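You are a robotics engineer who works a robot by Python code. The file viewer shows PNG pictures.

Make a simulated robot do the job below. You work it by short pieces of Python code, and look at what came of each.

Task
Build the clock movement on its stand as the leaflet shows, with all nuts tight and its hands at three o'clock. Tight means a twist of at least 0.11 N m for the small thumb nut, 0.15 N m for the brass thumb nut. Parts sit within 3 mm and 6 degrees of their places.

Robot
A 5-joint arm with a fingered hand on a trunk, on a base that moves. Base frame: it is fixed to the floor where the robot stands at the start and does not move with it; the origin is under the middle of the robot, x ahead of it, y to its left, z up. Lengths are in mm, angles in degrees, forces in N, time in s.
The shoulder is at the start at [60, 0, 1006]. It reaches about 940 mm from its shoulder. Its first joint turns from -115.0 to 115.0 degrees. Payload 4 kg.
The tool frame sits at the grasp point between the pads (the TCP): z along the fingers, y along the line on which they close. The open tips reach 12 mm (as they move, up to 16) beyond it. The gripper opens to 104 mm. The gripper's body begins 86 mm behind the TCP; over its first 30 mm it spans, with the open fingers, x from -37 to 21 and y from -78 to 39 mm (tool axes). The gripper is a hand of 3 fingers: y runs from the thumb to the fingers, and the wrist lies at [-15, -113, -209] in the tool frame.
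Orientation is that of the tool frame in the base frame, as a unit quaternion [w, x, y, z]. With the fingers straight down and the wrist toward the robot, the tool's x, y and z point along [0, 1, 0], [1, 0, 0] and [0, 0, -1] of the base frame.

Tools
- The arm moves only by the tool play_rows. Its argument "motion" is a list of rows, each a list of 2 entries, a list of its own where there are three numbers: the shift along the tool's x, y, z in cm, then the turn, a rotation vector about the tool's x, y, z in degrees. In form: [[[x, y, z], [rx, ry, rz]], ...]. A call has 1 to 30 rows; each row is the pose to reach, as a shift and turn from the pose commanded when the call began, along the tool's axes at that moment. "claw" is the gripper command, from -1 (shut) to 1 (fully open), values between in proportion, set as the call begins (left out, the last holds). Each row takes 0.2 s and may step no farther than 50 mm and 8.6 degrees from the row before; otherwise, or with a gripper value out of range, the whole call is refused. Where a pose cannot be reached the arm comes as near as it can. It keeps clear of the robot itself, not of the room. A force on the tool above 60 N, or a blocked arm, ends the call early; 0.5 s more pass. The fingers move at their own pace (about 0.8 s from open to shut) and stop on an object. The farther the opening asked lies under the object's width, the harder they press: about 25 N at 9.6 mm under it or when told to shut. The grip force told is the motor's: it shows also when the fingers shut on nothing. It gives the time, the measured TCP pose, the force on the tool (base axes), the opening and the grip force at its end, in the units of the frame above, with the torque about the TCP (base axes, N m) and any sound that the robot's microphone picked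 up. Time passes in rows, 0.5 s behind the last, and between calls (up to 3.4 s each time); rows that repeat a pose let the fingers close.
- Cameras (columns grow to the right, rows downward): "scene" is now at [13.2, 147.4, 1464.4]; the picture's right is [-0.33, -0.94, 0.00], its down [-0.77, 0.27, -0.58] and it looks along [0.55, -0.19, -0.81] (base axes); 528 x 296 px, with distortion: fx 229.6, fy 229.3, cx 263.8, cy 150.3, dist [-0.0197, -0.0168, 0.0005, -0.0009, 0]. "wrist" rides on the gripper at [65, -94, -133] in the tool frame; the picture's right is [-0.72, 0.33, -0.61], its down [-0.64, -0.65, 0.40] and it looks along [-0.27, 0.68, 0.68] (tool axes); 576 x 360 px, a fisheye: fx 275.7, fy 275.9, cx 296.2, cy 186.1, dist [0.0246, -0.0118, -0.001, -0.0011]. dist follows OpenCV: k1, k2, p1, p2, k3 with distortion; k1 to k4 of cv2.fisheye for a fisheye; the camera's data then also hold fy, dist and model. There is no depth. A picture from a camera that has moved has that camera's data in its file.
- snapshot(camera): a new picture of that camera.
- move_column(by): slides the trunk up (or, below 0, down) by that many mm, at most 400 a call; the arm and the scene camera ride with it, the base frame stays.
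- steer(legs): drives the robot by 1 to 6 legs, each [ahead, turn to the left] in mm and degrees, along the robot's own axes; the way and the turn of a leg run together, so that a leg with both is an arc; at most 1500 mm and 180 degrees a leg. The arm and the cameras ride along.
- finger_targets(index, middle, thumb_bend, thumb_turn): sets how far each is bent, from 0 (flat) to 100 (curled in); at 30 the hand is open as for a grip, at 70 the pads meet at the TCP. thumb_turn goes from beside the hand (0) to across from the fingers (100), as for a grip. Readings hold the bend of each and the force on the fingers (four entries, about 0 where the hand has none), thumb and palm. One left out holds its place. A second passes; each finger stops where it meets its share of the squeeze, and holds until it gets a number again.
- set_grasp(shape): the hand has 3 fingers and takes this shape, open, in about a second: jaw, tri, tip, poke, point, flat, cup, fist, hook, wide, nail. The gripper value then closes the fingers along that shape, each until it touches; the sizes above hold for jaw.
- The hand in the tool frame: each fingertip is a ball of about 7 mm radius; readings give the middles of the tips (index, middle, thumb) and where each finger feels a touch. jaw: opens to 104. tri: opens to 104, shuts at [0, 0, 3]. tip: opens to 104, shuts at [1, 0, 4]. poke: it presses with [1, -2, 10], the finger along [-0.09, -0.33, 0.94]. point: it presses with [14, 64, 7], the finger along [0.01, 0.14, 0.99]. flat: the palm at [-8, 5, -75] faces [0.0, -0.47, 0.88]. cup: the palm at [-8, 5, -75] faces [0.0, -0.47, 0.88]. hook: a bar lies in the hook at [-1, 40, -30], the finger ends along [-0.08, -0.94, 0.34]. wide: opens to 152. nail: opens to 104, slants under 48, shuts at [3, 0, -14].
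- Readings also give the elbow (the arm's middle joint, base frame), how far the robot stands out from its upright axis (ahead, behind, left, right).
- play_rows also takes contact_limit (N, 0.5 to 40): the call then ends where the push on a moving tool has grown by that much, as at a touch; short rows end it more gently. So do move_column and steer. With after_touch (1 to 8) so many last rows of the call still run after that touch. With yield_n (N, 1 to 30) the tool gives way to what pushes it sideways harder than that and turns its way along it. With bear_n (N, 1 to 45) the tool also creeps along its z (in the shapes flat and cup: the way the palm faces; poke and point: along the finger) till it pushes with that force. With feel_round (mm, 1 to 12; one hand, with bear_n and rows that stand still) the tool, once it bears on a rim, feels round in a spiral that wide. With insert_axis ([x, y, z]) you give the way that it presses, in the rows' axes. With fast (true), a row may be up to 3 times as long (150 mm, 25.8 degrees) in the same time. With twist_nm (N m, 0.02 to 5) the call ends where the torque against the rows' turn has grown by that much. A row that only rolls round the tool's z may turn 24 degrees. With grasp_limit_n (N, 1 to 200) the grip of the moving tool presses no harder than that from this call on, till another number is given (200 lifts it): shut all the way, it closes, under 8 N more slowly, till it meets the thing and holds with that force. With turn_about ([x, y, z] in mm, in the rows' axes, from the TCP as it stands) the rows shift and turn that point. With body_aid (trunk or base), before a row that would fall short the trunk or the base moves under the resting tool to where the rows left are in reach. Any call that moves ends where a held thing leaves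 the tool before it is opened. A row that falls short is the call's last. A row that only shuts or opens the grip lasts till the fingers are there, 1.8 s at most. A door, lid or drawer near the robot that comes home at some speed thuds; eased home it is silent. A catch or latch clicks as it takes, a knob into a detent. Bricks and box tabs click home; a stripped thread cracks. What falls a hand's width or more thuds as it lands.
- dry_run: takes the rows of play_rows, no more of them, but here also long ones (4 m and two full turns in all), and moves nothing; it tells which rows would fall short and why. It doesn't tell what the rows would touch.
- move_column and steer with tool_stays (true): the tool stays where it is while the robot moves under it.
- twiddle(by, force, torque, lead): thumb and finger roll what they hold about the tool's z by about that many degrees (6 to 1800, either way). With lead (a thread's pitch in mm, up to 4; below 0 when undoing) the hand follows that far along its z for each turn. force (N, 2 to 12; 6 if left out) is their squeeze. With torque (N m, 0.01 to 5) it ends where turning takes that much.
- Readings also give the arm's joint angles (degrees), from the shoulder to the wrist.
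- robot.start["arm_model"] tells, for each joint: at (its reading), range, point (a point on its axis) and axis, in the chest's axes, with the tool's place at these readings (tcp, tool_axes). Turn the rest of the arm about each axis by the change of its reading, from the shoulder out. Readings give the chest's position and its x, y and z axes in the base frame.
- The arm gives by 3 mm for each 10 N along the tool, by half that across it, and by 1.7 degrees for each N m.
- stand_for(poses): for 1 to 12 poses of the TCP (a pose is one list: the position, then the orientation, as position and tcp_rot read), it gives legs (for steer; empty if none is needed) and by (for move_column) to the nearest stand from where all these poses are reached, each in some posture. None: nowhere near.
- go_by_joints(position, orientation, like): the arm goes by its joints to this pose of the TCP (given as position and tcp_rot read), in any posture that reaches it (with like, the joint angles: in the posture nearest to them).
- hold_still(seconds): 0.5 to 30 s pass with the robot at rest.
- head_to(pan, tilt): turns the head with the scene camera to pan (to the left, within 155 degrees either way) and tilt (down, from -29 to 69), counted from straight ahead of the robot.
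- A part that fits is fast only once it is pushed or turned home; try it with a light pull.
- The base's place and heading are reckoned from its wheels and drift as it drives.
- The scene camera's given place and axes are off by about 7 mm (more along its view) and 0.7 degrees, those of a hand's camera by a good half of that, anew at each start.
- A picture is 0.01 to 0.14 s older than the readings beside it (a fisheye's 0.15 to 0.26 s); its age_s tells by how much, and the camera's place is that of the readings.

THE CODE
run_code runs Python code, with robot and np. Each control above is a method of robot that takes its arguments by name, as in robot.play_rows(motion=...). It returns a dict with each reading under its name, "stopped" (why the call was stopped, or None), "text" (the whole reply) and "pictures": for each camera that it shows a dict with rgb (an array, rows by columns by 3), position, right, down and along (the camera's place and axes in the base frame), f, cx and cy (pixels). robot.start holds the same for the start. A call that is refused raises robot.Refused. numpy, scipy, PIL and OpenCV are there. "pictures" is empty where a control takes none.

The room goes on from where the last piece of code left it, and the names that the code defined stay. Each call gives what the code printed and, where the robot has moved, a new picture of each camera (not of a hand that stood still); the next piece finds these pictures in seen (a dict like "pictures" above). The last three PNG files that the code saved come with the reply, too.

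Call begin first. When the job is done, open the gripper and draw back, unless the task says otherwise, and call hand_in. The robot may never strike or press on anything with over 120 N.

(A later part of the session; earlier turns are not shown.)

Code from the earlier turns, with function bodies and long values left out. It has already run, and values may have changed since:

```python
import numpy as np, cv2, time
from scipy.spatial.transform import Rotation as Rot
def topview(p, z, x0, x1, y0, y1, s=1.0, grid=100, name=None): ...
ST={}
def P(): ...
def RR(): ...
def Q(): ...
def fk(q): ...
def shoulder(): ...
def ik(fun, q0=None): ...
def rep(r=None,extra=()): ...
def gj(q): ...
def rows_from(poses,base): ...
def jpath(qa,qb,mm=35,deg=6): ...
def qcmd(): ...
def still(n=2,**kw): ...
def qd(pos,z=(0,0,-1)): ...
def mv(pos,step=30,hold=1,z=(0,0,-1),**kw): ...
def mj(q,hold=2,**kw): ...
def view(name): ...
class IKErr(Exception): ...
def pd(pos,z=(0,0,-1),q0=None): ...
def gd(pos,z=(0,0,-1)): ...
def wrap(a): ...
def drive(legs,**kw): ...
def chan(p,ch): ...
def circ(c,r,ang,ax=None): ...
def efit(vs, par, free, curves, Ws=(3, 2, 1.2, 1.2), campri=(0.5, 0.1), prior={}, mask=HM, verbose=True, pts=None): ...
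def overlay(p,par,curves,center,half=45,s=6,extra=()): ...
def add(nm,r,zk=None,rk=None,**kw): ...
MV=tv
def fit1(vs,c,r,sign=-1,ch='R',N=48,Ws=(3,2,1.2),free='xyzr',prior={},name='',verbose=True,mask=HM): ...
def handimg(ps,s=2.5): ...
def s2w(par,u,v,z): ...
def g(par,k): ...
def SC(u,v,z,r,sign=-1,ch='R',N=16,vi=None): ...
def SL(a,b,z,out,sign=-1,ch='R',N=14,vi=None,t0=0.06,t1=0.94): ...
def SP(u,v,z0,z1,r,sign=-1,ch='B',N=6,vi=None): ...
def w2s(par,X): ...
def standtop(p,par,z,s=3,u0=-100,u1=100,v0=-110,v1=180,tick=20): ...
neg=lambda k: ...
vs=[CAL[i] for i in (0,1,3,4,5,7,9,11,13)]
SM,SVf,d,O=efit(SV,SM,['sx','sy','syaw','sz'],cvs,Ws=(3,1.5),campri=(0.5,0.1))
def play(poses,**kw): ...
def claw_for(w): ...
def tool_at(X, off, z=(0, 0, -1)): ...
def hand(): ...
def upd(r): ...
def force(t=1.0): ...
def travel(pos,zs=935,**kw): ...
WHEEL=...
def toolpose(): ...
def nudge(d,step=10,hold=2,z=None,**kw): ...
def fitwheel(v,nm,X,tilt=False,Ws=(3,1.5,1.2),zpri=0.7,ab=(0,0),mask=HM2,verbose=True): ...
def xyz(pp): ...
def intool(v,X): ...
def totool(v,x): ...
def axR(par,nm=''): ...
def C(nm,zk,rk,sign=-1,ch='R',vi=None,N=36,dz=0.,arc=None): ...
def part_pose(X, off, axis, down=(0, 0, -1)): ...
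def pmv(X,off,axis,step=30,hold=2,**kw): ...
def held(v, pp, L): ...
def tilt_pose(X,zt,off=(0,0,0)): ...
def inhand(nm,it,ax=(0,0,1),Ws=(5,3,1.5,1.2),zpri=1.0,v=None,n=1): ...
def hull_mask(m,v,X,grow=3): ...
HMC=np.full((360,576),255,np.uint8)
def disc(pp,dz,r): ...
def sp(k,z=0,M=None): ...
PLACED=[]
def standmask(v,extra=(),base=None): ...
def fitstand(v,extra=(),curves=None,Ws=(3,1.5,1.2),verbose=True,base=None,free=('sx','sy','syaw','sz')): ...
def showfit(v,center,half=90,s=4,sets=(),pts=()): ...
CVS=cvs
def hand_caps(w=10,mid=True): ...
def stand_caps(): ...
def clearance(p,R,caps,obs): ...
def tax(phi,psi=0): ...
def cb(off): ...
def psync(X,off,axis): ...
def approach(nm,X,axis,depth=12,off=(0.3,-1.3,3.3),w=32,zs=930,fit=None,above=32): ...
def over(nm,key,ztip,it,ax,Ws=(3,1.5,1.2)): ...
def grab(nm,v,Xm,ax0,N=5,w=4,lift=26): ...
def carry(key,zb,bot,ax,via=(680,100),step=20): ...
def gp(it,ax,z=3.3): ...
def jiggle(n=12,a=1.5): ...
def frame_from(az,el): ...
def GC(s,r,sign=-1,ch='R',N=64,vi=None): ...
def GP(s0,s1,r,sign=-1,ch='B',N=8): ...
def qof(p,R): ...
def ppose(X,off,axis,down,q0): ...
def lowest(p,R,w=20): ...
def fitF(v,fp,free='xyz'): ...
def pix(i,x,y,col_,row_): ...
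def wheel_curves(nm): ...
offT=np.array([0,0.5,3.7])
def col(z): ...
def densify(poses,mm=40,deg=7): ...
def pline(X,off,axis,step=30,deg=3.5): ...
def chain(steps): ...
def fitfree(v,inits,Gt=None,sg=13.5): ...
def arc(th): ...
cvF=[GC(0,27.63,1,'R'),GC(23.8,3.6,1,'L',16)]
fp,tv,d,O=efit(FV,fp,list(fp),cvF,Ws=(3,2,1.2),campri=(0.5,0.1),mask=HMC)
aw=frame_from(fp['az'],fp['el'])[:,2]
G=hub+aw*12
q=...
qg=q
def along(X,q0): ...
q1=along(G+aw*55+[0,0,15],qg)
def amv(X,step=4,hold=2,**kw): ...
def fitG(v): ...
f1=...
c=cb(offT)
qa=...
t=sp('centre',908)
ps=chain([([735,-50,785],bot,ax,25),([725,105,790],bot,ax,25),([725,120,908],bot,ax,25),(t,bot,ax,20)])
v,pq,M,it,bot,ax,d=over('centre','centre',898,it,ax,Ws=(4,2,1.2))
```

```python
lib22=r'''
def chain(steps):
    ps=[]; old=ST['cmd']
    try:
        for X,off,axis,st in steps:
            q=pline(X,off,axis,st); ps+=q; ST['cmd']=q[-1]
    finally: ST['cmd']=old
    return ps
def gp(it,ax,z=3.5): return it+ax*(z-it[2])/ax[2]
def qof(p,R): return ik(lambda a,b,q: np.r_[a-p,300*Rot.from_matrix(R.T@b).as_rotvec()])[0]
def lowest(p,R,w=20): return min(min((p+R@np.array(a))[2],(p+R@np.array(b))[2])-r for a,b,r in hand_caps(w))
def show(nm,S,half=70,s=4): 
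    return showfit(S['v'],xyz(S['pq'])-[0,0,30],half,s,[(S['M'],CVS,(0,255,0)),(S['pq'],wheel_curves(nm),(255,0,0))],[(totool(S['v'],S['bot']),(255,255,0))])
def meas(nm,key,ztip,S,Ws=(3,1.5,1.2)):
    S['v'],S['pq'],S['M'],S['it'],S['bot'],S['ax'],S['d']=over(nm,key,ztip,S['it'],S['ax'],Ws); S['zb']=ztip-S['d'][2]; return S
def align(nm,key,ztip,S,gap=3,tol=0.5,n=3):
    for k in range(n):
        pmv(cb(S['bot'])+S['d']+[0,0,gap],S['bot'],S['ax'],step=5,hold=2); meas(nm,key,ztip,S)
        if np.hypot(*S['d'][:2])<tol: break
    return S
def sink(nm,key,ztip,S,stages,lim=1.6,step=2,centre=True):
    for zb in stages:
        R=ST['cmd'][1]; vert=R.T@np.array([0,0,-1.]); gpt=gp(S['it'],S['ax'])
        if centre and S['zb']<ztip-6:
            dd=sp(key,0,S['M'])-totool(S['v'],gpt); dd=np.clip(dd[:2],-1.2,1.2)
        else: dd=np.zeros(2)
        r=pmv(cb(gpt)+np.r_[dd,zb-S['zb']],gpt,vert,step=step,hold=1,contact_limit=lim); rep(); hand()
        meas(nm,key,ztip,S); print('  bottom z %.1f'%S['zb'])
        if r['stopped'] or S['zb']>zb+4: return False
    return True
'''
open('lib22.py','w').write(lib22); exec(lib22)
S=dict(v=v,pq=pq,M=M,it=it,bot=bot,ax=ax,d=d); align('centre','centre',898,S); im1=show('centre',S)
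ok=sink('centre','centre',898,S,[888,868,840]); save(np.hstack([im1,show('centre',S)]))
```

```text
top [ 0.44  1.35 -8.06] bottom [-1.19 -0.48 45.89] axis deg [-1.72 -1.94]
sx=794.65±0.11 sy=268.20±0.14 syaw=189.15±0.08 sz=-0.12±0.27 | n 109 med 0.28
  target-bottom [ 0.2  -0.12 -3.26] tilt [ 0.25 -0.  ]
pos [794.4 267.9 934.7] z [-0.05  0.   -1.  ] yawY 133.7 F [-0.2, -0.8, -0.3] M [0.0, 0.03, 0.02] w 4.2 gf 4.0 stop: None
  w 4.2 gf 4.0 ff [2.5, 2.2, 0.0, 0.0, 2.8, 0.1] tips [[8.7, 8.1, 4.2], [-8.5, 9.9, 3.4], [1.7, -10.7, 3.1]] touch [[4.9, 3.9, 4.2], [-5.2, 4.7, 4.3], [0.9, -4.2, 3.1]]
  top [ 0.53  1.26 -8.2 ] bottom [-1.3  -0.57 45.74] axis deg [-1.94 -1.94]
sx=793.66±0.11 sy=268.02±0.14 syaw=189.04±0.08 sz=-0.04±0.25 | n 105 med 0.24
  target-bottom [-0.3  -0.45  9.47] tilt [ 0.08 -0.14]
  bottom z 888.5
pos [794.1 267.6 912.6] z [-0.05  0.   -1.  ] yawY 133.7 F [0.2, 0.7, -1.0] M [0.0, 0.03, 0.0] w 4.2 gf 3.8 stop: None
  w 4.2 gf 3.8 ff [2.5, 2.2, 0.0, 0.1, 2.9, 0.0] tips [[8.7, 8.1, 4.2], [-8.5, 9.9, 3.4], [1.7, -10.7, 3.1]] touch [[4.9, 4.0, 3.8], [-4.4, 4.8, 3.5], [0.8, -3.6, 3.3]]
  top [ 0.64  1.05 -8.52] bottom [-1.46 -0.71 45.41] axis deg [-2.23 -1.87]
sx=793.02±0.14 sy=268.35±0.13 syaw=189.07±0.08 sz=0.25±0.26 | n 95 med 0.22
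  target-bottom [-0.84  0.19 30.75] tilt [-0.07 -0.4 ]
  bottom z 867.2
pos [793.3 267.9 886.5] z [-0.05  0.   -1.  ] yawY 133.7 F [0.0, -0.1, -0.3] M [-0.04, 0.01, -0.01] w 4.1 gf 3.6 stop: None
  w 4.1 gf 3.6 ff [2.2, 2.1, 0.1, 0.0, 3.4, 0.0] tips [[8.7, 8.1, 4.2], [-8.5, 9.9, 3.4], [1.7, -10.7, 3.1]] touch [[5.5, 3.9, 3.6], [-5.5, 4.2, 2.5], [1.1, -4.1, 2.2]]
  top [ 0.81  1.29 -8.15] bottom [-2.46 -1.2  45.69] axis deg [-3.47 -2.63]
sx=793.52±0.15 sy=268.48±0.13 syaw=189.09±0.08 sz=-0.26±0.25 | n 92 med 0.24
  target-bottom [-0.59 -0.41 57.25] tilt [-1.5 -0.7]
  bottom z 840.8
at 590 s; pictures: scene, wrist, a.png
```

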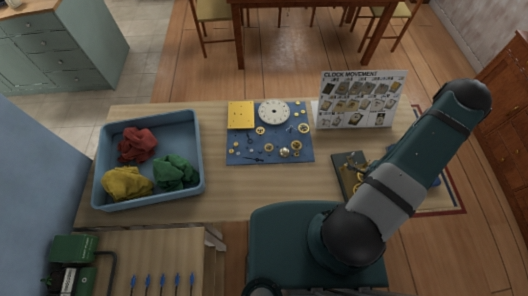

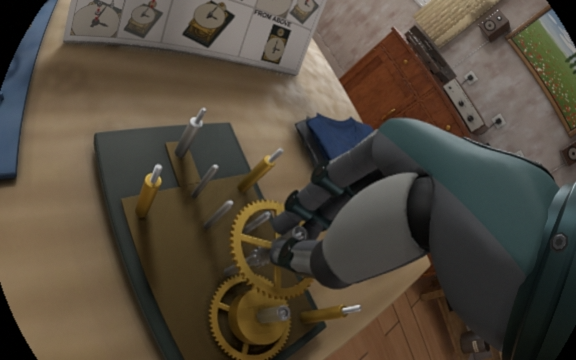

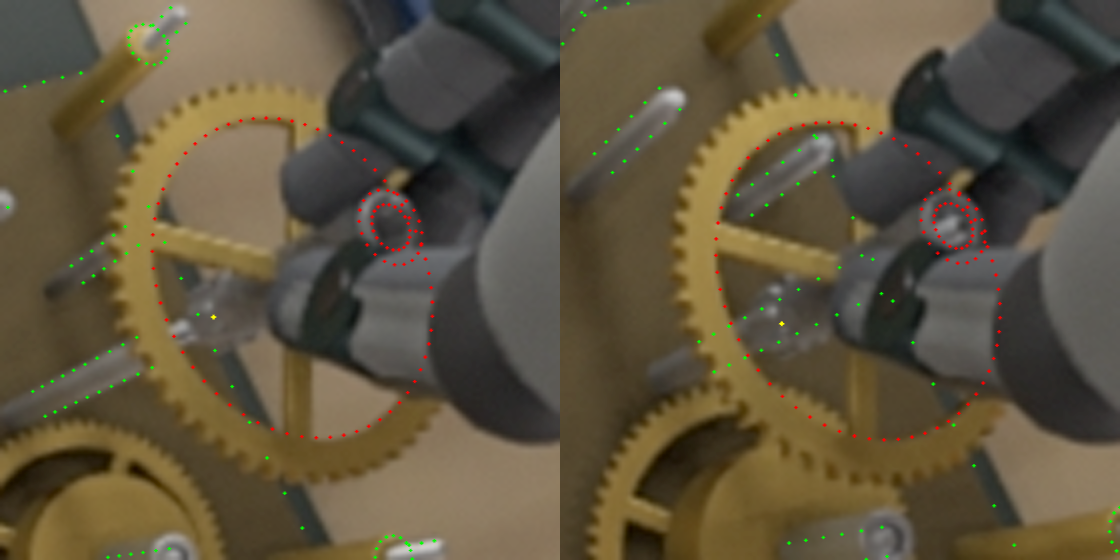

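```python
ok=sink('centre','centre',898,S,[815,797,785],step=1.5); save(show('centre',S,80,5))
```

```text
pos [794.5 267.7 859.9] z [-0.05  0.   -1.  ] yawY 133.7 F [0.1, 1.1, -0.6] M [0.0, -0.03, 0.01] w 4.1 gf 4.0 stop: None
  w 4.1 gf 4.0 ff [2.3, 2.0, 0.0, 0.1, 3.1, 0.0] tips [[8.7, 8.1, 4.2], [-8.5, 9.9, 3.4], [1.7, -10.7, 3.1]] touch [[5.1, 3.8, 3.7], [-5.1, 4.3, 4.4], [1.7, -3.1, 3.2]]
  top [ 1.67  1.81 -8.16] bottom [-3.11 -1.06 45.55] axis deg [-5.08 -3.04]
sx=793.94±0.14 sy=268.56±0.11 syaw=189.04±0.08 sz=-0.12±0.21 | n 98 med 0.27
  target-bottom [-1.41 -0.84 83.44] tilt [-2.96 -1.52]
  bottom z 814.6
  extra: {'stopped in row 7': "the force on the tool changed by as much as was asked; the commanded pose now lies on the row's line, as far a"}
pos [794.3 267.6 850.3] z [-0.05  0.   -1.  ] yawY 133.7 F [0.2, -0.7, -1.2] M [-0.05, -0.01, 0.02] w 3.7 gf 3.5 stop: stopped in row 7: the force on the tool changed by as much as was asked; the commanded pose now lies on the row's line, as far along as the tool got
  w 3.7 gf 3.5 ff [2.4, 1.4, 0.0, 0.1, 3.2, 0.0] tips [[8.7, 8.1, 4.2], [-7.6, 8.6, 4.1], [1.7, -10.7, 3.1]] touch [[5.1, 4.5, 4.5], [-4.4, 4.5, 4.6], [0.9, -3.9, 3.1]]
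  top [ 0.68  1.01 -7.54] bottom [-1.45 -1.08 46.37] axis deg [-2.26 -2.22]
sx=793.98±0.13 sy=268.09±0.11 syaw=189.05±0.07 sz=0.34±0.19 | n 99 med 0.27
  target-bottom [-0.27 -0.17 94.42] tilt [-0.34 -0.16]
  bottom z 803.6
at 596 s; pictures: scene, wrist, a.png
```

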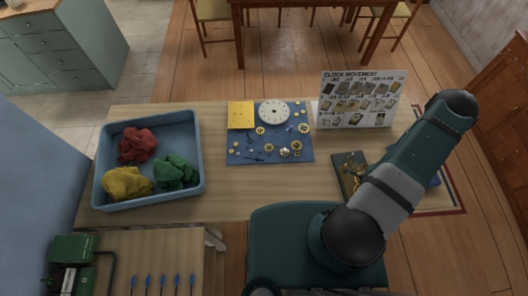

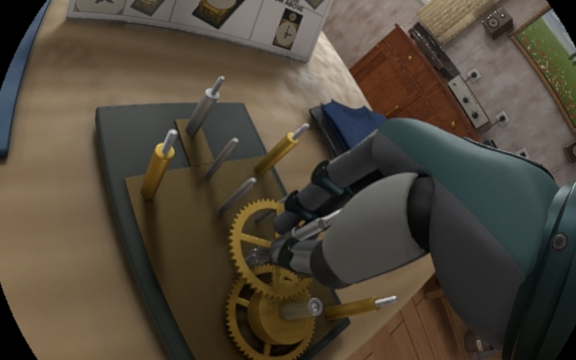

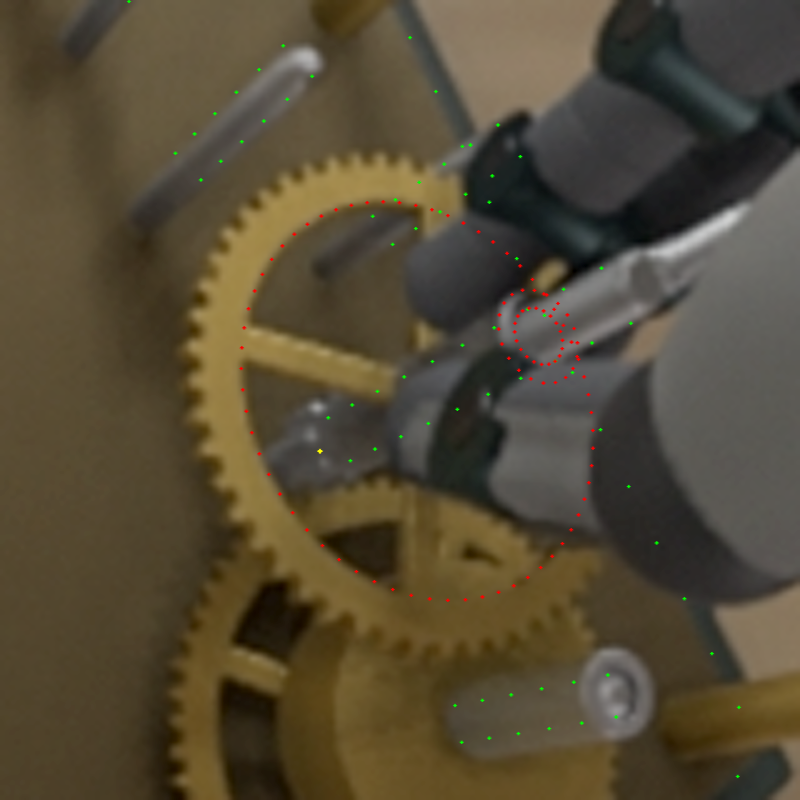

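```python
ok=sink('centre','centre',898,S,[785],step=1.5,lim=2.2); save(show('centre',S,80,5))
```

```text
pos [794.4 267.6 833.8] z [-0.05  0.   -1.  ] yawY 133.7 F [0.0, 0.1, 1.0] M [-0.01, 0.03, -0.02] w 3.8 gf 2.4 stop: None
  w 3.8 gf 2.4 ff [2.0, 1.5, 0.0, 0.1, 2.7, 0.0] tips [[8.7, 8.1, 4.2], [-7.6, 8.6, 4.1], [1.7, -10.7, 3.1]] touch [[5.3, 4.4, 3.3], [-4.5, 4.4, 4.7], [0.6, -3.1, 2.9]]
  top [ 0.55  1.55 -7.17] bottom [-0.94 -0.13 46.78] axis deg [-1.58 -1.78]
sx=793.97±0.14 sy=268.14±0.11 syaw=189.09±0.07 sz=-0.37±0.18 | n 96 med 0.29
  target-bottom [  0.72  -0.44 111.6 ] tilt [ 0.45 -0.02]
  bottom z 786.4
at 599 s; pictures: scene, wrist, a.png
```

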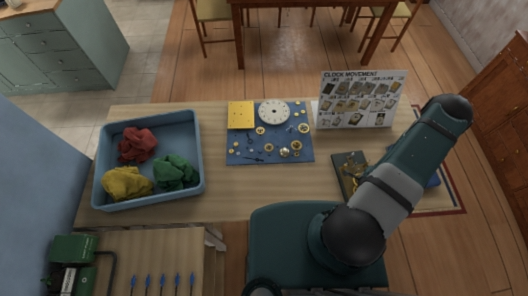

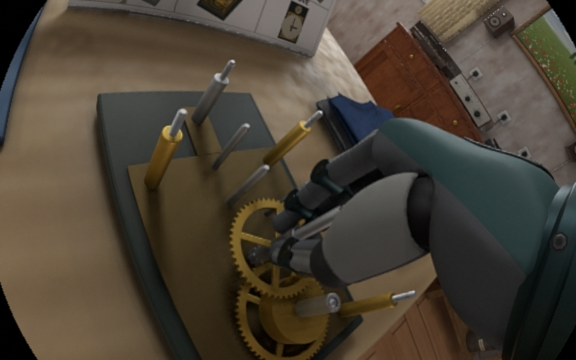

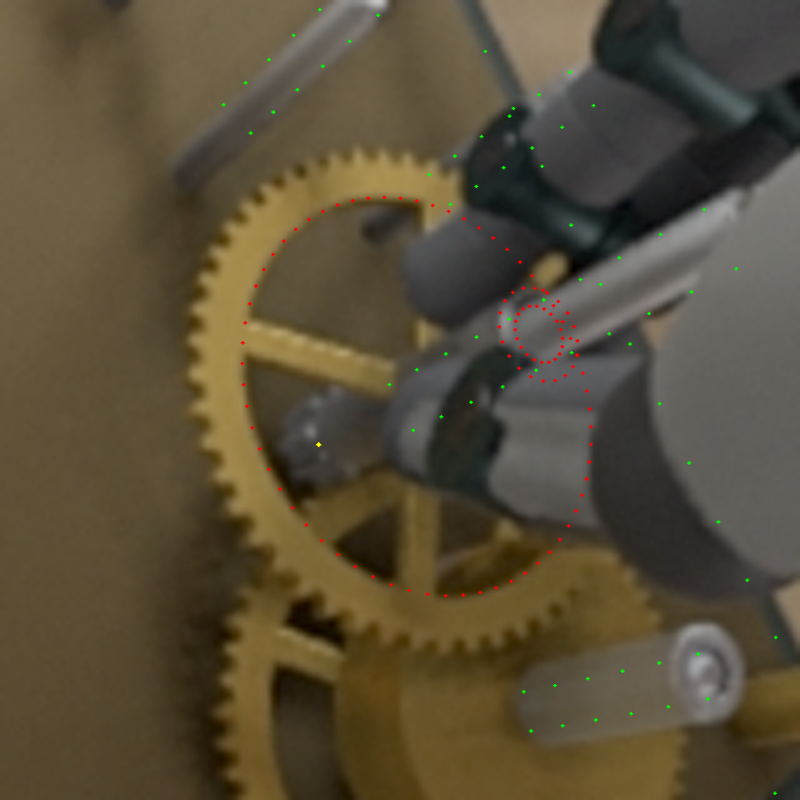

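```python
still(3,claw=claw_for(15)); hand()
r=nudge([0,0,90],step=8,hold=0,contact_limit=3); rep()
if not r['stopped']: mv((830,290,935),hold=3)
PLACED.append(('centre',817,36))
v=view(); M=fitstand(v); sets=[]
for k in ('barrel','centre'):
    pq=fitwheel(v,k,sp(k,841,M),tilt=True,zpri=3,mask=HMC); print(k,xyz(pq)-sp(k,787,M)); sets.append((pq,wheel_curves(k),(255,0,0)))
save(showfit(v,sp('centre',810),110,4,sets))
```

```text
w 13.3 gf 0.0 ff [0.1, 0.0, 0.0, 0.0, 0.1, 0.0] tips [[8.9, 14.3, 3.7], [-7.5, 13.6, 3.6], [0.4, -16.5, 3.2]] touch None
pos [795.4 267.4 923.3] z [-0.05  0.   -1.  ] yawY 133.7 F [-0.8, 0.5, -0.4] M [0.0, 0.02, -0.02] w 13.3 gf 0.1 stop: None
sx=795.19±0.09 sy=268.71±0.09 syaw=189.06±0.05 sz=-0.17±0.19 | n 137 med 0.22
x=840.38±0.13 y=276.64±0.23 z=840.31±0.51 a=-0.21±0.20 b=0.15±0.22 | n 139 med 0.18
barrel [-0.23  0.69 53.49]
x=794.65±0.17 y=268.83±0.26 z=841.25±0.69 a=-0.84±0.35 b=-0.09±0.34 | n 76 med 0.09
centre [-0.54  0.13 54.42]
at 606 s; pictures: scene, wrist, a.png
```

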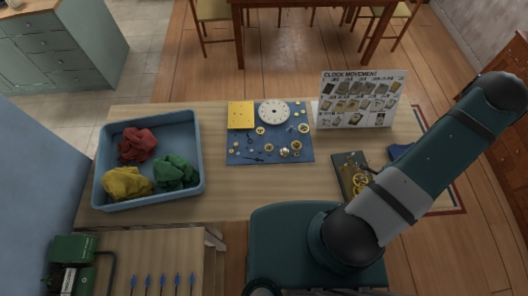

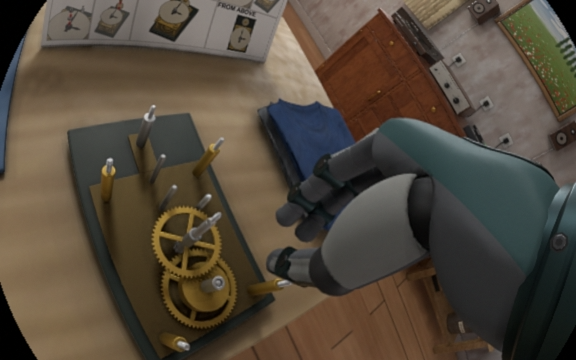

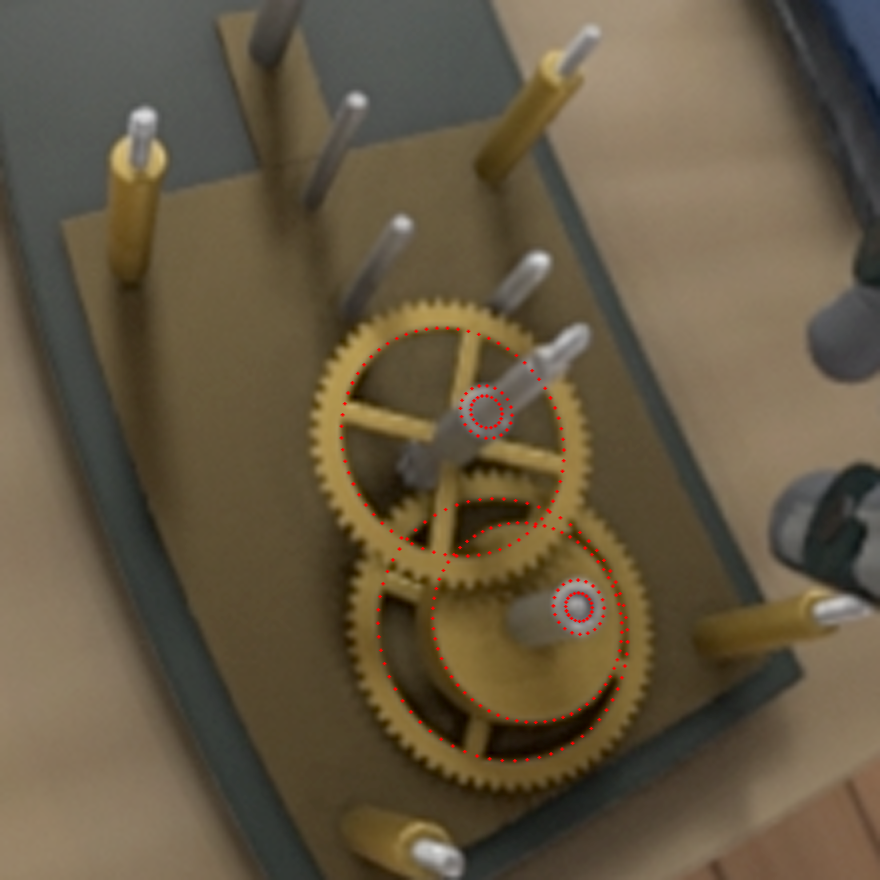

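```python
lib23=r'''
def tri_caps(w=4):
    h=(w-10)/2
    th=[(0,-12-h,3),(2,-19-h*.9,-15),(5,-29-h*.5,-46),(8,-27,-90)]
    c=[(th[0],th[1],7),(th[1],th[2],8.5),(th[2],th[3],14)]
    for x0,x1,dy in ((9,12,0),(-9,-9,5)):
        ix=[(x0,12+h,4),(x0,21+h*.9+dy,-8+dy*.6),((x0+x1)/2,28+h*.65+dy*2,-32+dy),(x1,29,-76)]
        c+=[(ix[0],ix[1],7),(ix[1],ix[2],7.5),(ix[2],ix[3],8.5)]
    c+=[((x,27,-80),(x,-55,-125),13) for x in(-15,-2,11)]+[((65,-94,-133),(65,-110,-150),25),((-15,-60,-135),(-15,-113,-209),40)]
    return c
def Rdown(A):
    a=np.radians(A); y=np.array([np.cos(a),np.sin(a),0]); z=np.array([0,0,-1.]); return np.stack([np.cross(y,z),y,z],1)
'''
open('lib23.py','w').write(lib23); exec(lib23)
for key,zt in (('third',837),('escape',841),('anchor',836)):
    o=stand_caps(); o.pop(key)
    for k in ('third','escape','barrel'):
        if k in o: o[k]=(sp(k,790),sp(k,836),6)
    print(key,[(A,min(clearance(sp(key,zt),Rdown(A),tri_caps(14),o).items(),key=lambda t:t[1])) for A in range(130,235,10)])
# anchor orientation on the mat, from the earlier views
A0=np.array([509.85,-34.47,813.6])
ims=[]
for i in (5,6,0):
    im=topview(MV[i],813.6,A0[0]-25,A0[0]+45,A0[1]-40,A0[1]+40,6,grid=0); cv2.drawMarker(im,(240,270),(255,0,0),cv2.MARKER_CROSS,400,1); ims.append(gain(im))
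save(np.hstack(ims))
```

```text
third [(130, ('centre', -0.3)), (140, ('centre', -4.8)), (150, ('centre', -7.6)), (160, ('centre', -7.1)), (170, ('centre', -4.0)), (180, ('centre', 0.3)), (190, ('centre', 5.3)), (200, ('escape', 4.7)), (210, ('escape', 2.4)), (220, ('escape', 0.6)), (230, ('escape', 0.6))]
escape [(130, ('anchor', 7.8)), (140, ('anchor', 4.7)), (150, ('anchor', 1.9)), (160, ('anchor', -0.2)), (170, ('anchor', -0.7)), (180, ('anchor', 0.9)), (190, ('anchor', -0.5)), (200, ('anchor', -4.7)), (210, ('anchor', -5.8)), (220, ('anchor', -2.4)), (230, ('anchor', 1.5))]
anchor [(130, ('FR', 11.0)), (140, ('escape', 11.4)), (150, ('escape', 8.9)), (160, ('escape', 6.5)), (170, ('escape', 4.4)), (180, ('escape', 2.8)), (190, ('bell', 1.2)), (200, ('bell', -1.3)), (210, ('bell', 0.4)), (220, ('bell', 5.1)), (230, ('escape', 8.2))]
at 606 s; pictures: a.png
```

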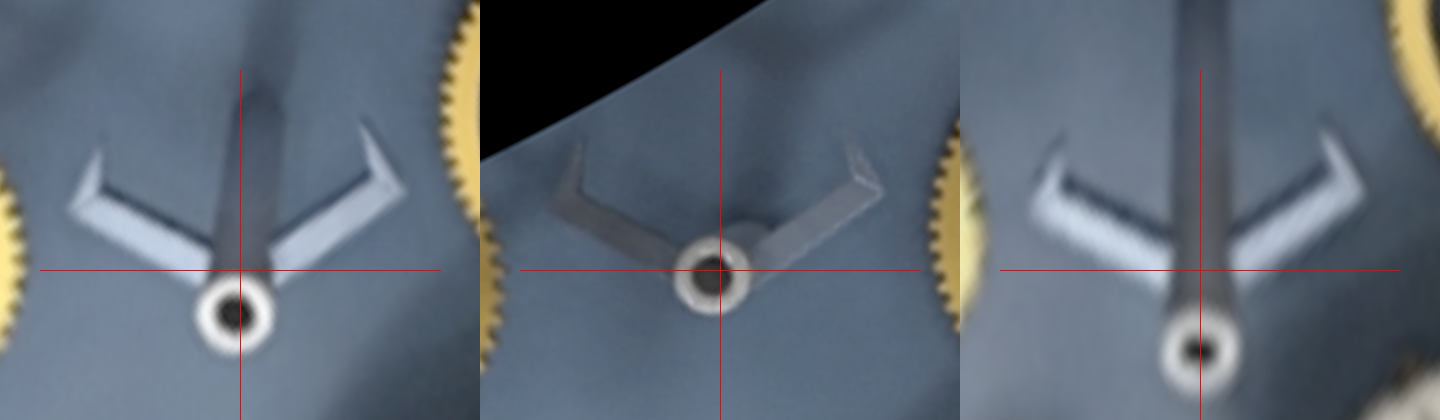

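```python
mv((720,200,1000)); h=ST['robot x, y, heading'][2]
drive([[0,wrap(93-h)]]); drive([[300,0]]); rep(); print(Q())
upd(robot.head_to(pan=90,tilt=55))
print(qd((720,200,1000)))
```

```text
base [1158.6, -3.5, 93.4] shoulder [1154.83   58.1  1335.2 ]
base [1141.9, 291.9, 93.6] shoulder [1138.55  350.09 1334.81]
pos [1319.1  738.2 1001.5] z [-0.  0. -1.] yawY 62.8 F [-0.4, 0.6, 1.0] M [0.01, -0.04, 0.02] w 13.3 gf 0.0 stop: None
[ 30.5  42.9 134.  -33.8   0.1]
(array([-104.32,   42.81,  131.4 ,  -31.21,    0.  ]), np.float64(3.0546711389403057e-13))
at 617 s; pictures: scene, wrist
```

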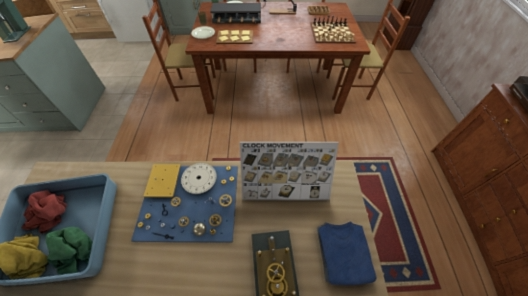

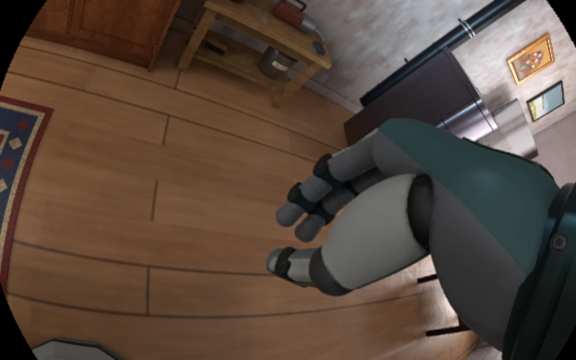

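```python
def dry(poses):
    r=robot.dry_run(motion=rows_from(poses,ST['cmd'])); print(r['text'][:600]); return r
q1=qd((720,270,1000))[0]; ps=jpath(qcmd(),q1,mm=120,deg=12); print(len(ps)); dry(ps)
dry(ps[:-1]+[pd((760,290,950)),pd((760,290,835))]);
dry(ps[:-1]+[pd((700,200,950)),pd((600,150,900))]);
```

```text
11
every row is in reach
fingertips at the last pose, as now bent (base frame): [[709.0, 258.0, 997.0], [707.0, 275.0, 997.0], [738.0, 272.0, 998.0]]
every row is in reach
fingertips at the last pose, as now bent (base frame): [[749.0, 278.0, 832.0], [747.0, 295.0, 832.0], [778.0, 291.0, 833.0]]
every row is in reach
fingertips at the last pose, as now bent (base frame): [[592.0, 136.0, 898.0], [586.0, 152.0, 897.0], [617.0, 154.0, 898.0]]
at 617 s; pictures: scene, wrist
```

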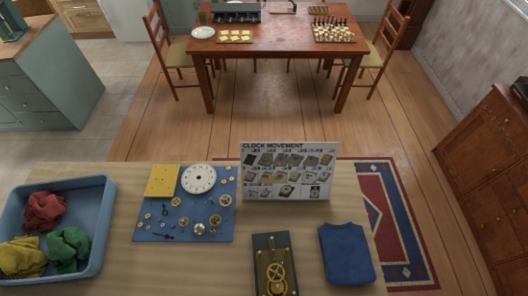

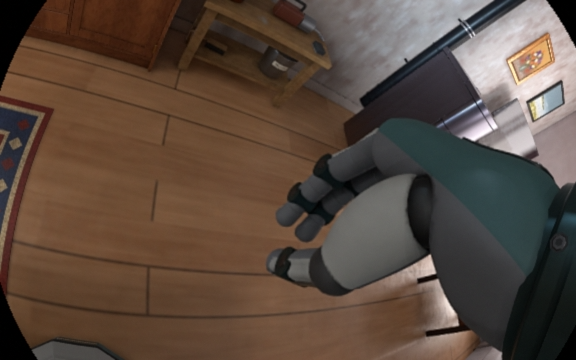

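```python
drive([[0,10]]); q1=qd((720,270,1000))[0]; r=mj(q1); rep(); gd((720,290,960))
def locate(poss,free=('sx','sy','syaw'),cv=None,Ws=(6,3,1.5)):
    global SM
    vs=[]
    for pos in poss: mv(pos,hold=3); vs.append(view())
    Ms=[]
    for v in vs:
        M,_,_,O=efit([v],SM,list(free),CVS if cv is None else cv,Ws=Ws,campri=None,prior={'syaw':1.5},mask=standmask(v),verbose=True); Ms.append(M)
    for k in free: SM[k]=float(np.mean([M[k] for M in Ms]))
    return vs
vs=locate([(790,330,935),(820,300,935)])
save(np.hstack([showfit(v,sp('centre',810),150,2,[(SM,CVS,(0,255,0))]) for v in vs]))
```

```text
base [1144.5, 287.1, 103.4] shoulder [1128.17  348.76 1334.8 ]
pos [719.1 268.8 999.5] z [ 0. -0. -1.] yawY -171.2 F [-0.2, 0.2, 0.1] M [0.02, 0.02, 0.05] w 13.3 gf 0.0 stop: None
  extra: {'out of reach, approached as far as the arm can': "row 3 (row 3: the arm would meet the robot's body; short by 28.0 mm and 2.0 degrees)"}
  OFF from cmd [-24.  -15.8   7.3]
Traceback (most recent call last):
  File "code90", line 11, in <module>
    vs=locate([(790,330,935),(820,300,935)])
  File "code90", line 5, in locate
    for pos in poss: mv(pos,hold=3); vs.append(view())
                     ~~^^^^^^^^^^^^
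IKErr: [820. 300. 935.] 0.0 [-82.76  57.84 145.99 -60.84   0.02]
at 627 s; pictures: scene, wrist
```

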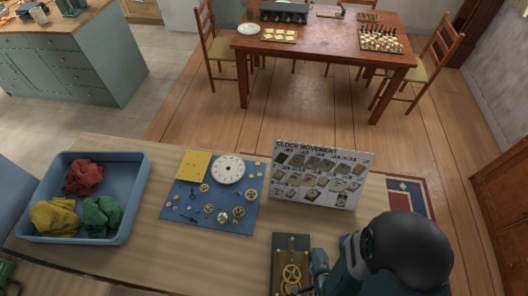

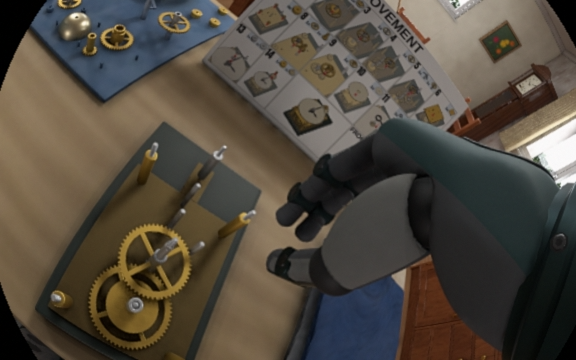

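```python
lib24=r'''
_play0=play
def play(poses,**kw):
    r=None
    for i in range(0,len(poses),30):
        r=_play0(poses[i:i+30],**kw)
        if any('out of reach' in k for k in r):
            ST['cmd']=(P(),RR()); ST['cmd_lost']=True; raise IKErr('fell short')
        if r['stopped']: return r
    return r
def dry(poses):
    r=robot.dry_run(motion=rows_from(poses,ST['cmd'])); t=r['text'].split('\n')[0]; print(t[:400]); return t.startswith('every row')
def locate(poss,free=('sx','sy','syaw'),cv=None,Ws=(6,3,1.5)):
    vs=[]
    for pos in poss: mv(pos,hold=3); vs.append(view())
    Ms=[]
    for v in vs:
        M,_,_,O=efit([v],SM,list(free),CVS if cv is None else cv,Ws=Ws,campri=None,prior={'syaw':1.5},mask=standmask(v),verbose=True); Ms.append(M)
    for k in free: SM[k]=float(np.mean([M[k] for M in Ms]))
    return vs
'''
open('lib24.py','w').write(lib24); exec(lib24)
ST['cmd']=(P(),RR()); col(1400); gd((740,300,950))
vs=locate([(760,320,935),(750,360,935)])
save(np.hstack([showfit(v,sp('centre',810),150,2,[(SM,CVS,(0,255,0))]) for v in vs]))
t=sp('third'); print(t,np.degrees(np.arctan2(*(t-shoulder())[1::-1])))
dry([pd((t[0],t[1],920)),pd((t[0],t[1],835))]); print(qd((506,32,815)),qd((506,32,900)))
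```

```text
sx=792.89±0.09 sy=262.47±0.07 syaw=189.58±0.05 | n 133 med 0.22
sx=792.22±0.12 sy=263.23±0.11 syaw=189.50±0.08 | n 105 med 0.24
[759.92 286.01   0.11] -170.34259568634297
every row is in reach
(array([-102.32,  109.9 ,   25.  ,    8.08,   -0.01]), np.float64(1.2909988167516294e-12)) (array([-102.32,   88.63,   54.26,    0.09,   -0.01]), np.float64(1.6186075407406011e-12))
at 632 s; pictures: scene, wrist, a.png
```

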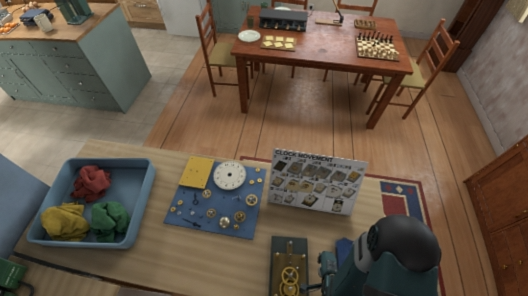

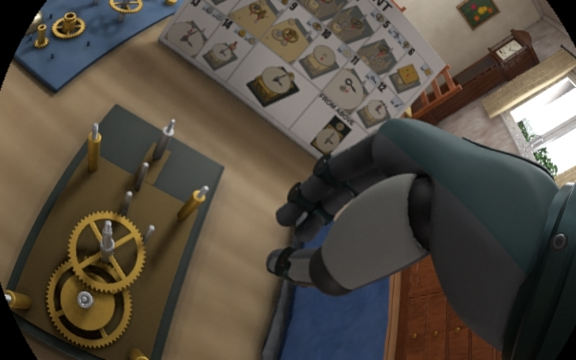

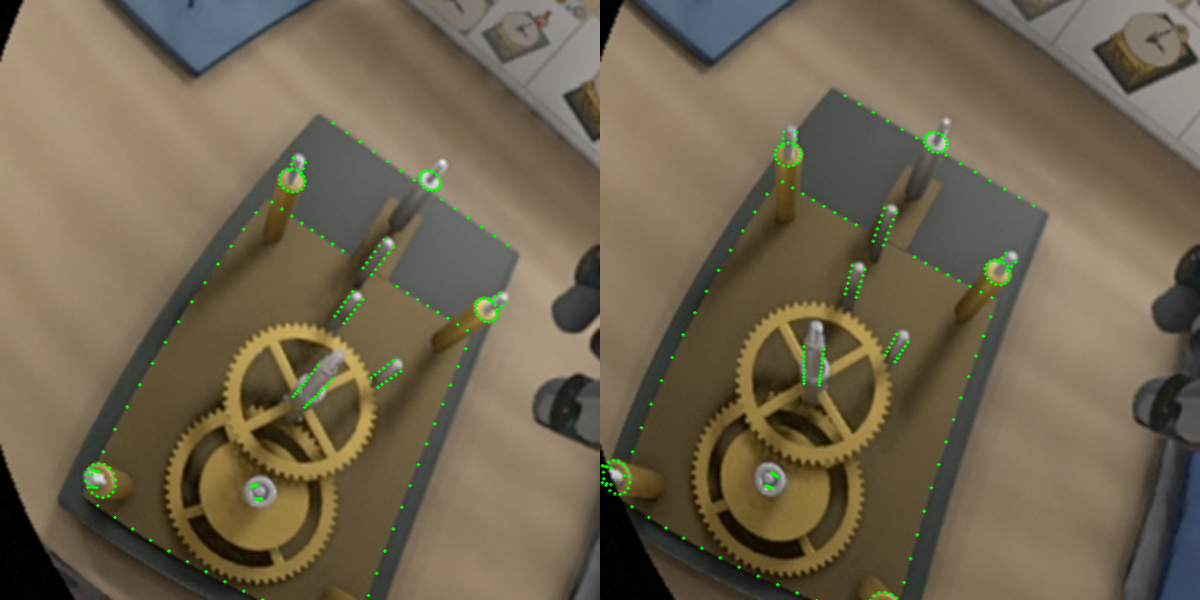

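```python
lib25=r'''
SREF=dict(sx=794.3,sy=268.3,syaw=189.08)
def m2w(X):
    a=np.radians(SM['syaw']-SREF['syaw']); Rz=np.array([[np.cos(a),-np.sin(a)],[np.sin(a),np.cos(a)]])
    return np.r_[Rz@(np.array(X[:2],float)-[SREF['sx'],SREF['sy']])+[SM['sx'],SM['sy']],X[2]]
offT=np.array([0,0.5,3.7])
def grab3(nm,v,Xm,w=2.7,lift=26,ax0=(0,0,1)):
    it=intool(v,Xm)
    r=still(6,claw=claw_for(w),grasp_limit_n=12); hand()
    v1,pq1,it,bot,ax=inhand(nm,it,ax0,Ws=(3,1.5,1.2))
    r=nudge([0,0,lift],step=3,hold=1,contact_limit=4); rep(); hand()
    v,pq,it,bot,ax=inhand(nm,it,ax)
    save(np.hstack([overlay(v1,pq1,wheel_curves(nm),xyz(pq1),60,4),overlay(v,pq,wheel_curves(nm),xyz(pq),60,4)]))
    return dict(v=v,pq=pq,it=it,bot=bot,ax=ax)
'''
open('lib25.py','w').write(lib25); exec(lib25)
col(1380); gd((720,280,940))
v,Xm=approach('third',m2w([506.8,31.8,823.7]),tax(0),depth=8.5,off=offT,w=28,zs=920); rep()
if np.linalg.norm(Xm-[0,0,8.5]-totool(v,offT))<1.6: S=grab3('third',v,Xm)
```

```text
part [507.3   22.99 825.02] d [  1.59  -1.59 -31.43]
  part [508.5   23.67 824.04] d [0.25 1.35 0.55]
  part [507.56  23.16 824.12] d [-1.02  0.02  0.41]
pos [508.8  22.7 817.8] z [ 0. -0. -1.] yawY -153.4 F [0.6, 0.2, -0.3] M [-0.01, 0.02, -0.01] w 25.2 gf 0.2 stop: None
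  w 5.3 gf 6.0 ff [2.0, 2.9, 0.0, 0.0, 3.3, 0.0] tips [[7.8, 10.1, 3.9], [-9.2, 9.6, 4.0], [0.1, -8.1, 2.3]] touch [[3.5, 5.1, 3.0], [-4.4, 5.7, 3.4], [0.2, -2.1, 2.9]]
  top [-0.1   2.81 -5.7 ] bottom [ 0.31 -1.26 48.15] axis deg [ 0.44 -4.32]
pos [509.7  23.4 844.9] z [-0.  0. -1.] yawY -153.4 F [0.2, -1.6, 1.6] M [-0.01, 0.0, 0.02] w 6.0 gf 6.7 stop: None
  w 6.0 gf 6.7 ff [2.4, 2.9, 0.1, 0.0, 4.2, 0.0] tips [[9.2, 9.6, 3.0], [-9.0, 10.5, 2.7], [-0.8, -8.0, 2.1]] touch [[3.9, 5.3, 3.1], [-6.5, 5.3, 2.5], [0.0, -1.4, 3.5]]
  top [-0.46  2.8  -5.79] bottom [ 0.63 -0.64 48.09] axis deg [ 1.15 -3.65]
at 647 s; pictures: scene, wrist, a.png
```

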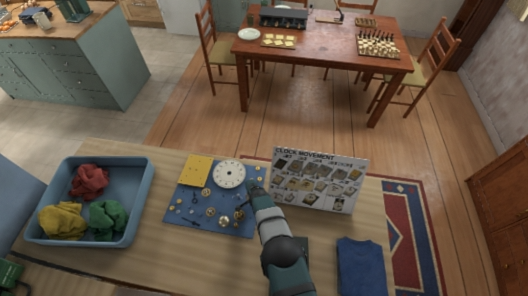

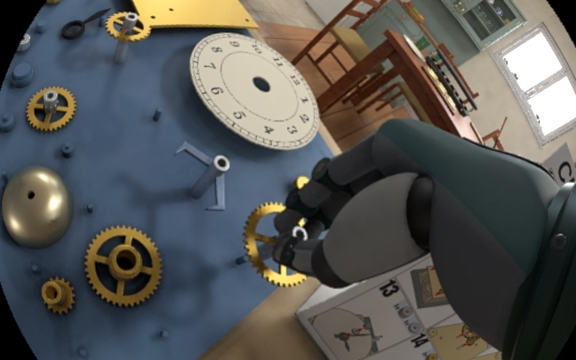

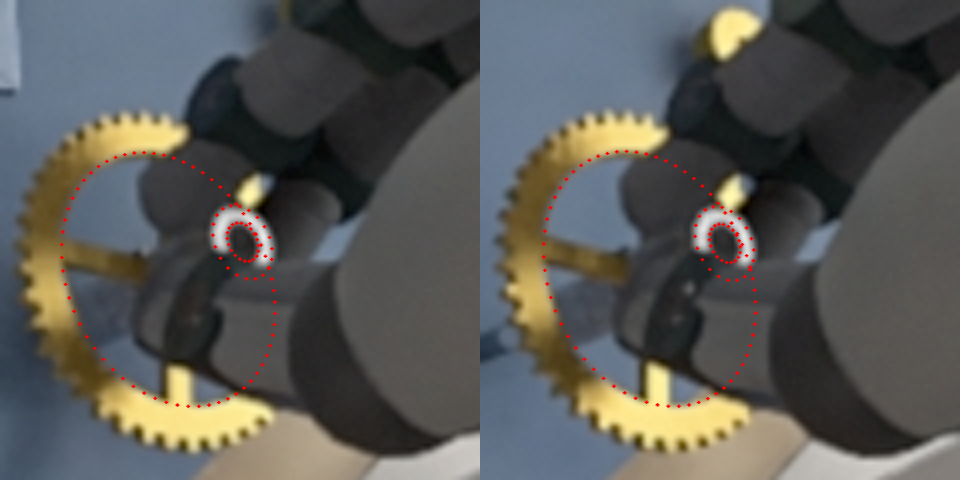

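```python
lib26=r'''
def sil(dz0,dz1,r,ch='B',sign=-1,N=8):
    out=[]
    for sd in (1,-1):
        def fn(par,p,sd=sd):
            a=axR(par)[:,2]; c=xyz(par)+np.linspace(dz0,dz1,N)[:,None]*a; n=np.cross(a,c[0]-p['position']); n=sd*n/np.linalg.norm(n)
            return c+n*r,c+n*(r+.5)
        out.append((fn,sign,ch,None))
    return out
SIL={}
def wheel_curves(nm):
    W=WHEEL[nm]; cv=[C('','z',W['top'],-1,W.get('ch','B'),None,20)] if W['top'] else []
    if W.get('hole',3.1): cv.append(C('','z',W.get('hole',3.1),1,'L',None,20))
    for dz,r,sg in W['rings']: cv.append(C('','z',r,sg,'R',None,64,dz=dz))
    return cv+SIL.get(nm,[])
'''
open('lib26.py','w').write(lib26); exec(lib26)
b,a=S['bot'],S['ax']; c=cb(b)
ps=chain([([c[0]+5,c[1]+5,812],b,a,15),([600,130,812],b,a,25),([620,160,870],b,a,25),(s2w(SM,35,70,870),b,a,25),(sp('third',870),b,a,15),(sp('third',853),b,a,10)])
assert dry(ps[::3]+ps[-1:])
r=play(ps+ps[-1:]*2); rep(); hand()
meas('third','third',843,S,Ws=(4,2,1.2)); save(np.hstack([show('third',S,60,6),showfit(S['v'],xyz(S['pq'])-[0,0,30],60,6,[(S['pq'],sil(-28,-54,6)+[C('','z',6,dz=-54,N=16)],(255,255,0))])]))
```

```text
every row is in reach
pos [761.3 285.5 900.9] z [-0.06  0.01 -1.  ] yawY -171.2 F [-0.4, -0.7, -1.2] M [0.03, 0.03, -0.01] w 4.4 gf 2.4 stop: None
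  w 4.4 gf 2.4 ff [1.3, 1.7, 0.0, 0.0, 2.0, 0.1] tips [[9.2, 8.8, 3.9], [-8.4, 10.8, 3.1], [-0.7, -8.6, 2.8]] touch [[4.5, 4.5, 4.0], [-5.9, 5.6, 4.1], [0.3, -2.2, 3.2]]
  top [-0.41  1.94 -5.15] bottom [ 0.53 -1.13 48.75] axis deg [ 1.   -3.26]
sx=793.39±0.11 sy=263.07±0.07 syaw=189.59±0.05 sz=0.59±0.18 | n 94 med 0.16
  target-bottom [ 0.87  0.45 -8.7 ] tilt [0.34 0.11]
at 653 s; pictures: scene, wrist, a.png
```

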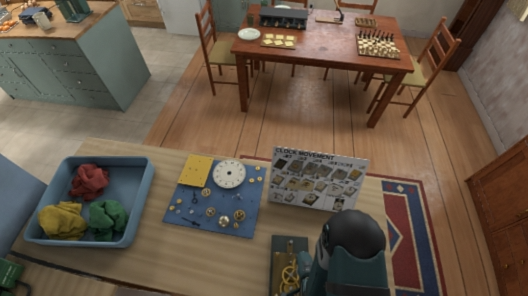

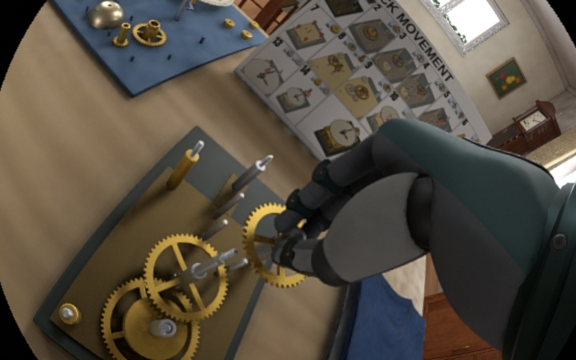

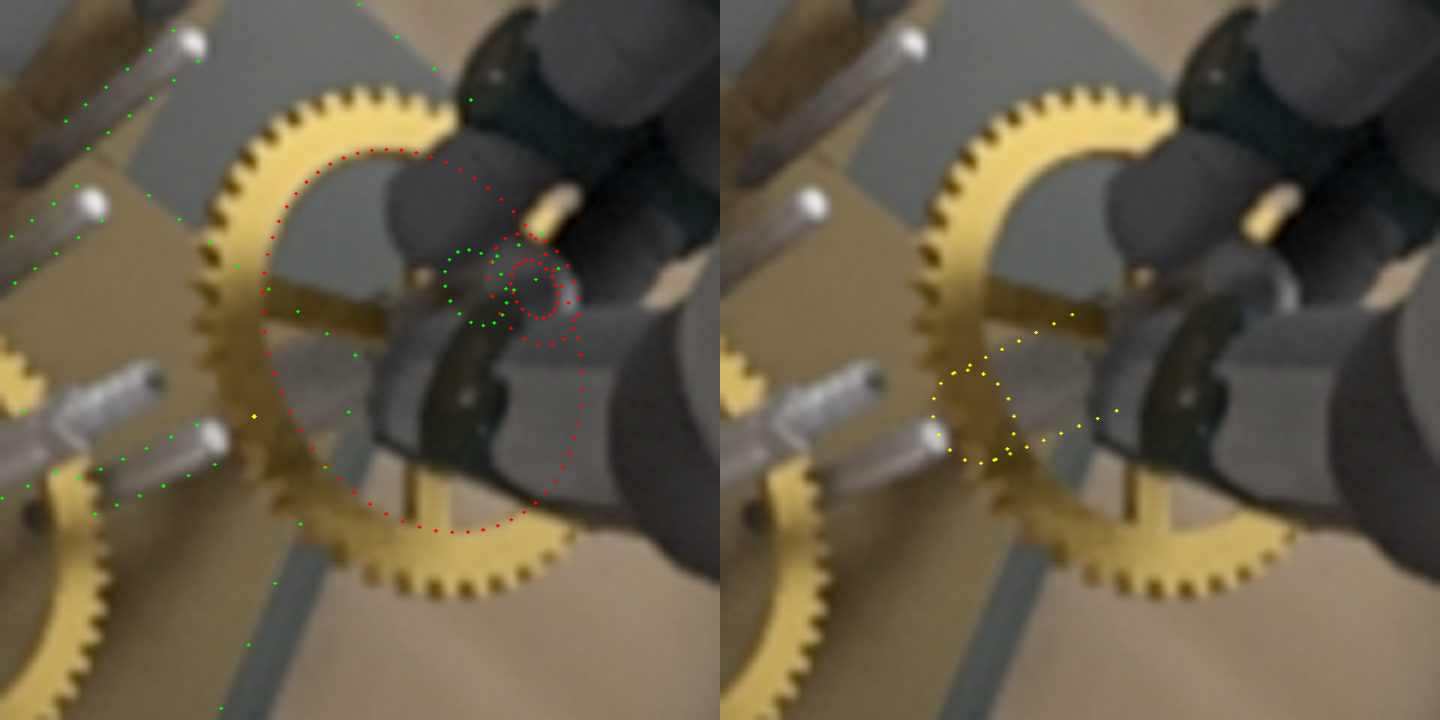

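```python
align('third','third',843,S); im1=show('third',S)
ok=sink('third','third',843,S,[834,812,795,785],lim=2.2,step=1.5); save(np.hstack([im1,show('third',S)]))
```

```text
top [-0.14  2.13 -5.32] bottom [-1.7   0.09 48.62] axis deg [-1.65 -2.17]
sx=793.27±0.10 sy=262.24±0.07 syaw=189.55±0.05 sz=0.35±0.17 | n 93 med 0.15
  target-bottom [ 1.35 -2.92 -3.73] tilt [ 1.37 -2.45]
  top [-0.11  2.03 -5.33] bottom [-1.61  0.12 48.62] axis deg [-1.59 -2.03]
sx=793.83±0.11 sy=261.45±0.07 syaw=189.41±0.05 sz=-0.16±0.18 | n 97 med 0.21
  target-bottom [ 0.02  0.02 -3.23] tilt [0.25 0.1 ]
pos [763.4 285.2 883.4] z [-0.04 -0.03 -1.  ] yawY -174.8 F [0.4, -0.6, -1.5] M [0.0, -0.03, 0.03] w 4.3 gf 3.1 stop: None
  w 4.3 gf 3.1 ff [1.2, 1.6, 0.0, 0.0, 2.0, 0.1] tips [[9.2, 8.8, 3.9], [-8.4, 10.8, 3.1], [-0.7, -8.6, 2.8]] touch [[4.6, 5.1, 4.8], [-4.7, 6.3, 4.0], [0.2, -1.6, 2.5]]
  top [-0.21  2.05 -5.24] bottom [-1.1   0.13 48.72] axis deg [-0.95 -2.04]
sx=793.12±0.11 sy=262.03±0.07 syaw=189.60±0.05 sz=-0.43±0.17 | n 87 med 0.17
  target-bottom [-0.69  0.25  8.25] tilt [0.18 0.74]
  bottom z 834.7
pos [762.5 284.9 859.9] z [-0.04 -0.03 -1.  ] yawY -174.8 F [-0.3, 0.4, -0.7] M [0.03, 0.03, 0.0] w 5.0 gf 4.5 stop: None
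  w 5.0 gf 4.5 ff [2.5, 1.7, 0.0, 0.0, 2.8, 0.1] tips [[7.4, 8.7, 3.9], [-8.4, 10.8, 3.1], [1.2, -9.2, 3.4]] touch [[4.1, 5.2, 3.2], [-4.7, 5.6, 2.7], [1.2, -2.8, 3.2]]
  top [-0.28  2.12 -5.24] bottom [-0.99 -1.01 48.66] axis deg [-0.74 -3.33]
sx=793.54±0.11 sy=262.36±0.07 syaw=189.56±0.05 sz=0.18±0.15 | n 81 med 0.23
  target-bottom [-0.54  0.93 31.97] tilt [-1.12  0.83]
  bottom z 811.0
  extra: {'stopped in row 12': "the force on the tool changed by as much as was asked; the commanded pose now lies on the row's line, as far a"}
pos [762.9 285.5 843.6] z [-0.04 -0.03 -1.  ] yawY -174.9 F [1.3, -1.2, 0.4] M [-0.03, -0.04, 0.04] w 4.8 gf 3.8 stop: stopped in row 12: the force on the tool changed by as much as was asked; the commanded pose now lies on the row's line, as far along as the tool got
  w 4.8 gf 3.8 ff [2.6, 1.3, 0.1, 0.1, 2.9, 0.0] tips [[8.7, 9.8, 2.6], [-8.4, 10.8, 3.1], [0.4, -9.2, 3.3]] touch [[5.0, 5.3, 2.9], [-4.8, 5.8, 4.0], [0.3, -3.0, 2.6]]
  top [-0.08  1.85 -5.03] bottom [ 0.99 -0.36 48.92] axis deg [ 1.13 -2.35]
sx=793.44±0.11 sy=261.97±0.06 syaw=189.54±0.05 sz=-0.20±0.13 | n 80 med 0.23
  target-bottom [-0.52  2.06 47.92] tilt [-0.32  2.68]
  bottom z 795.1
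at 663 s; pictures: scene, wrist, a.png
```

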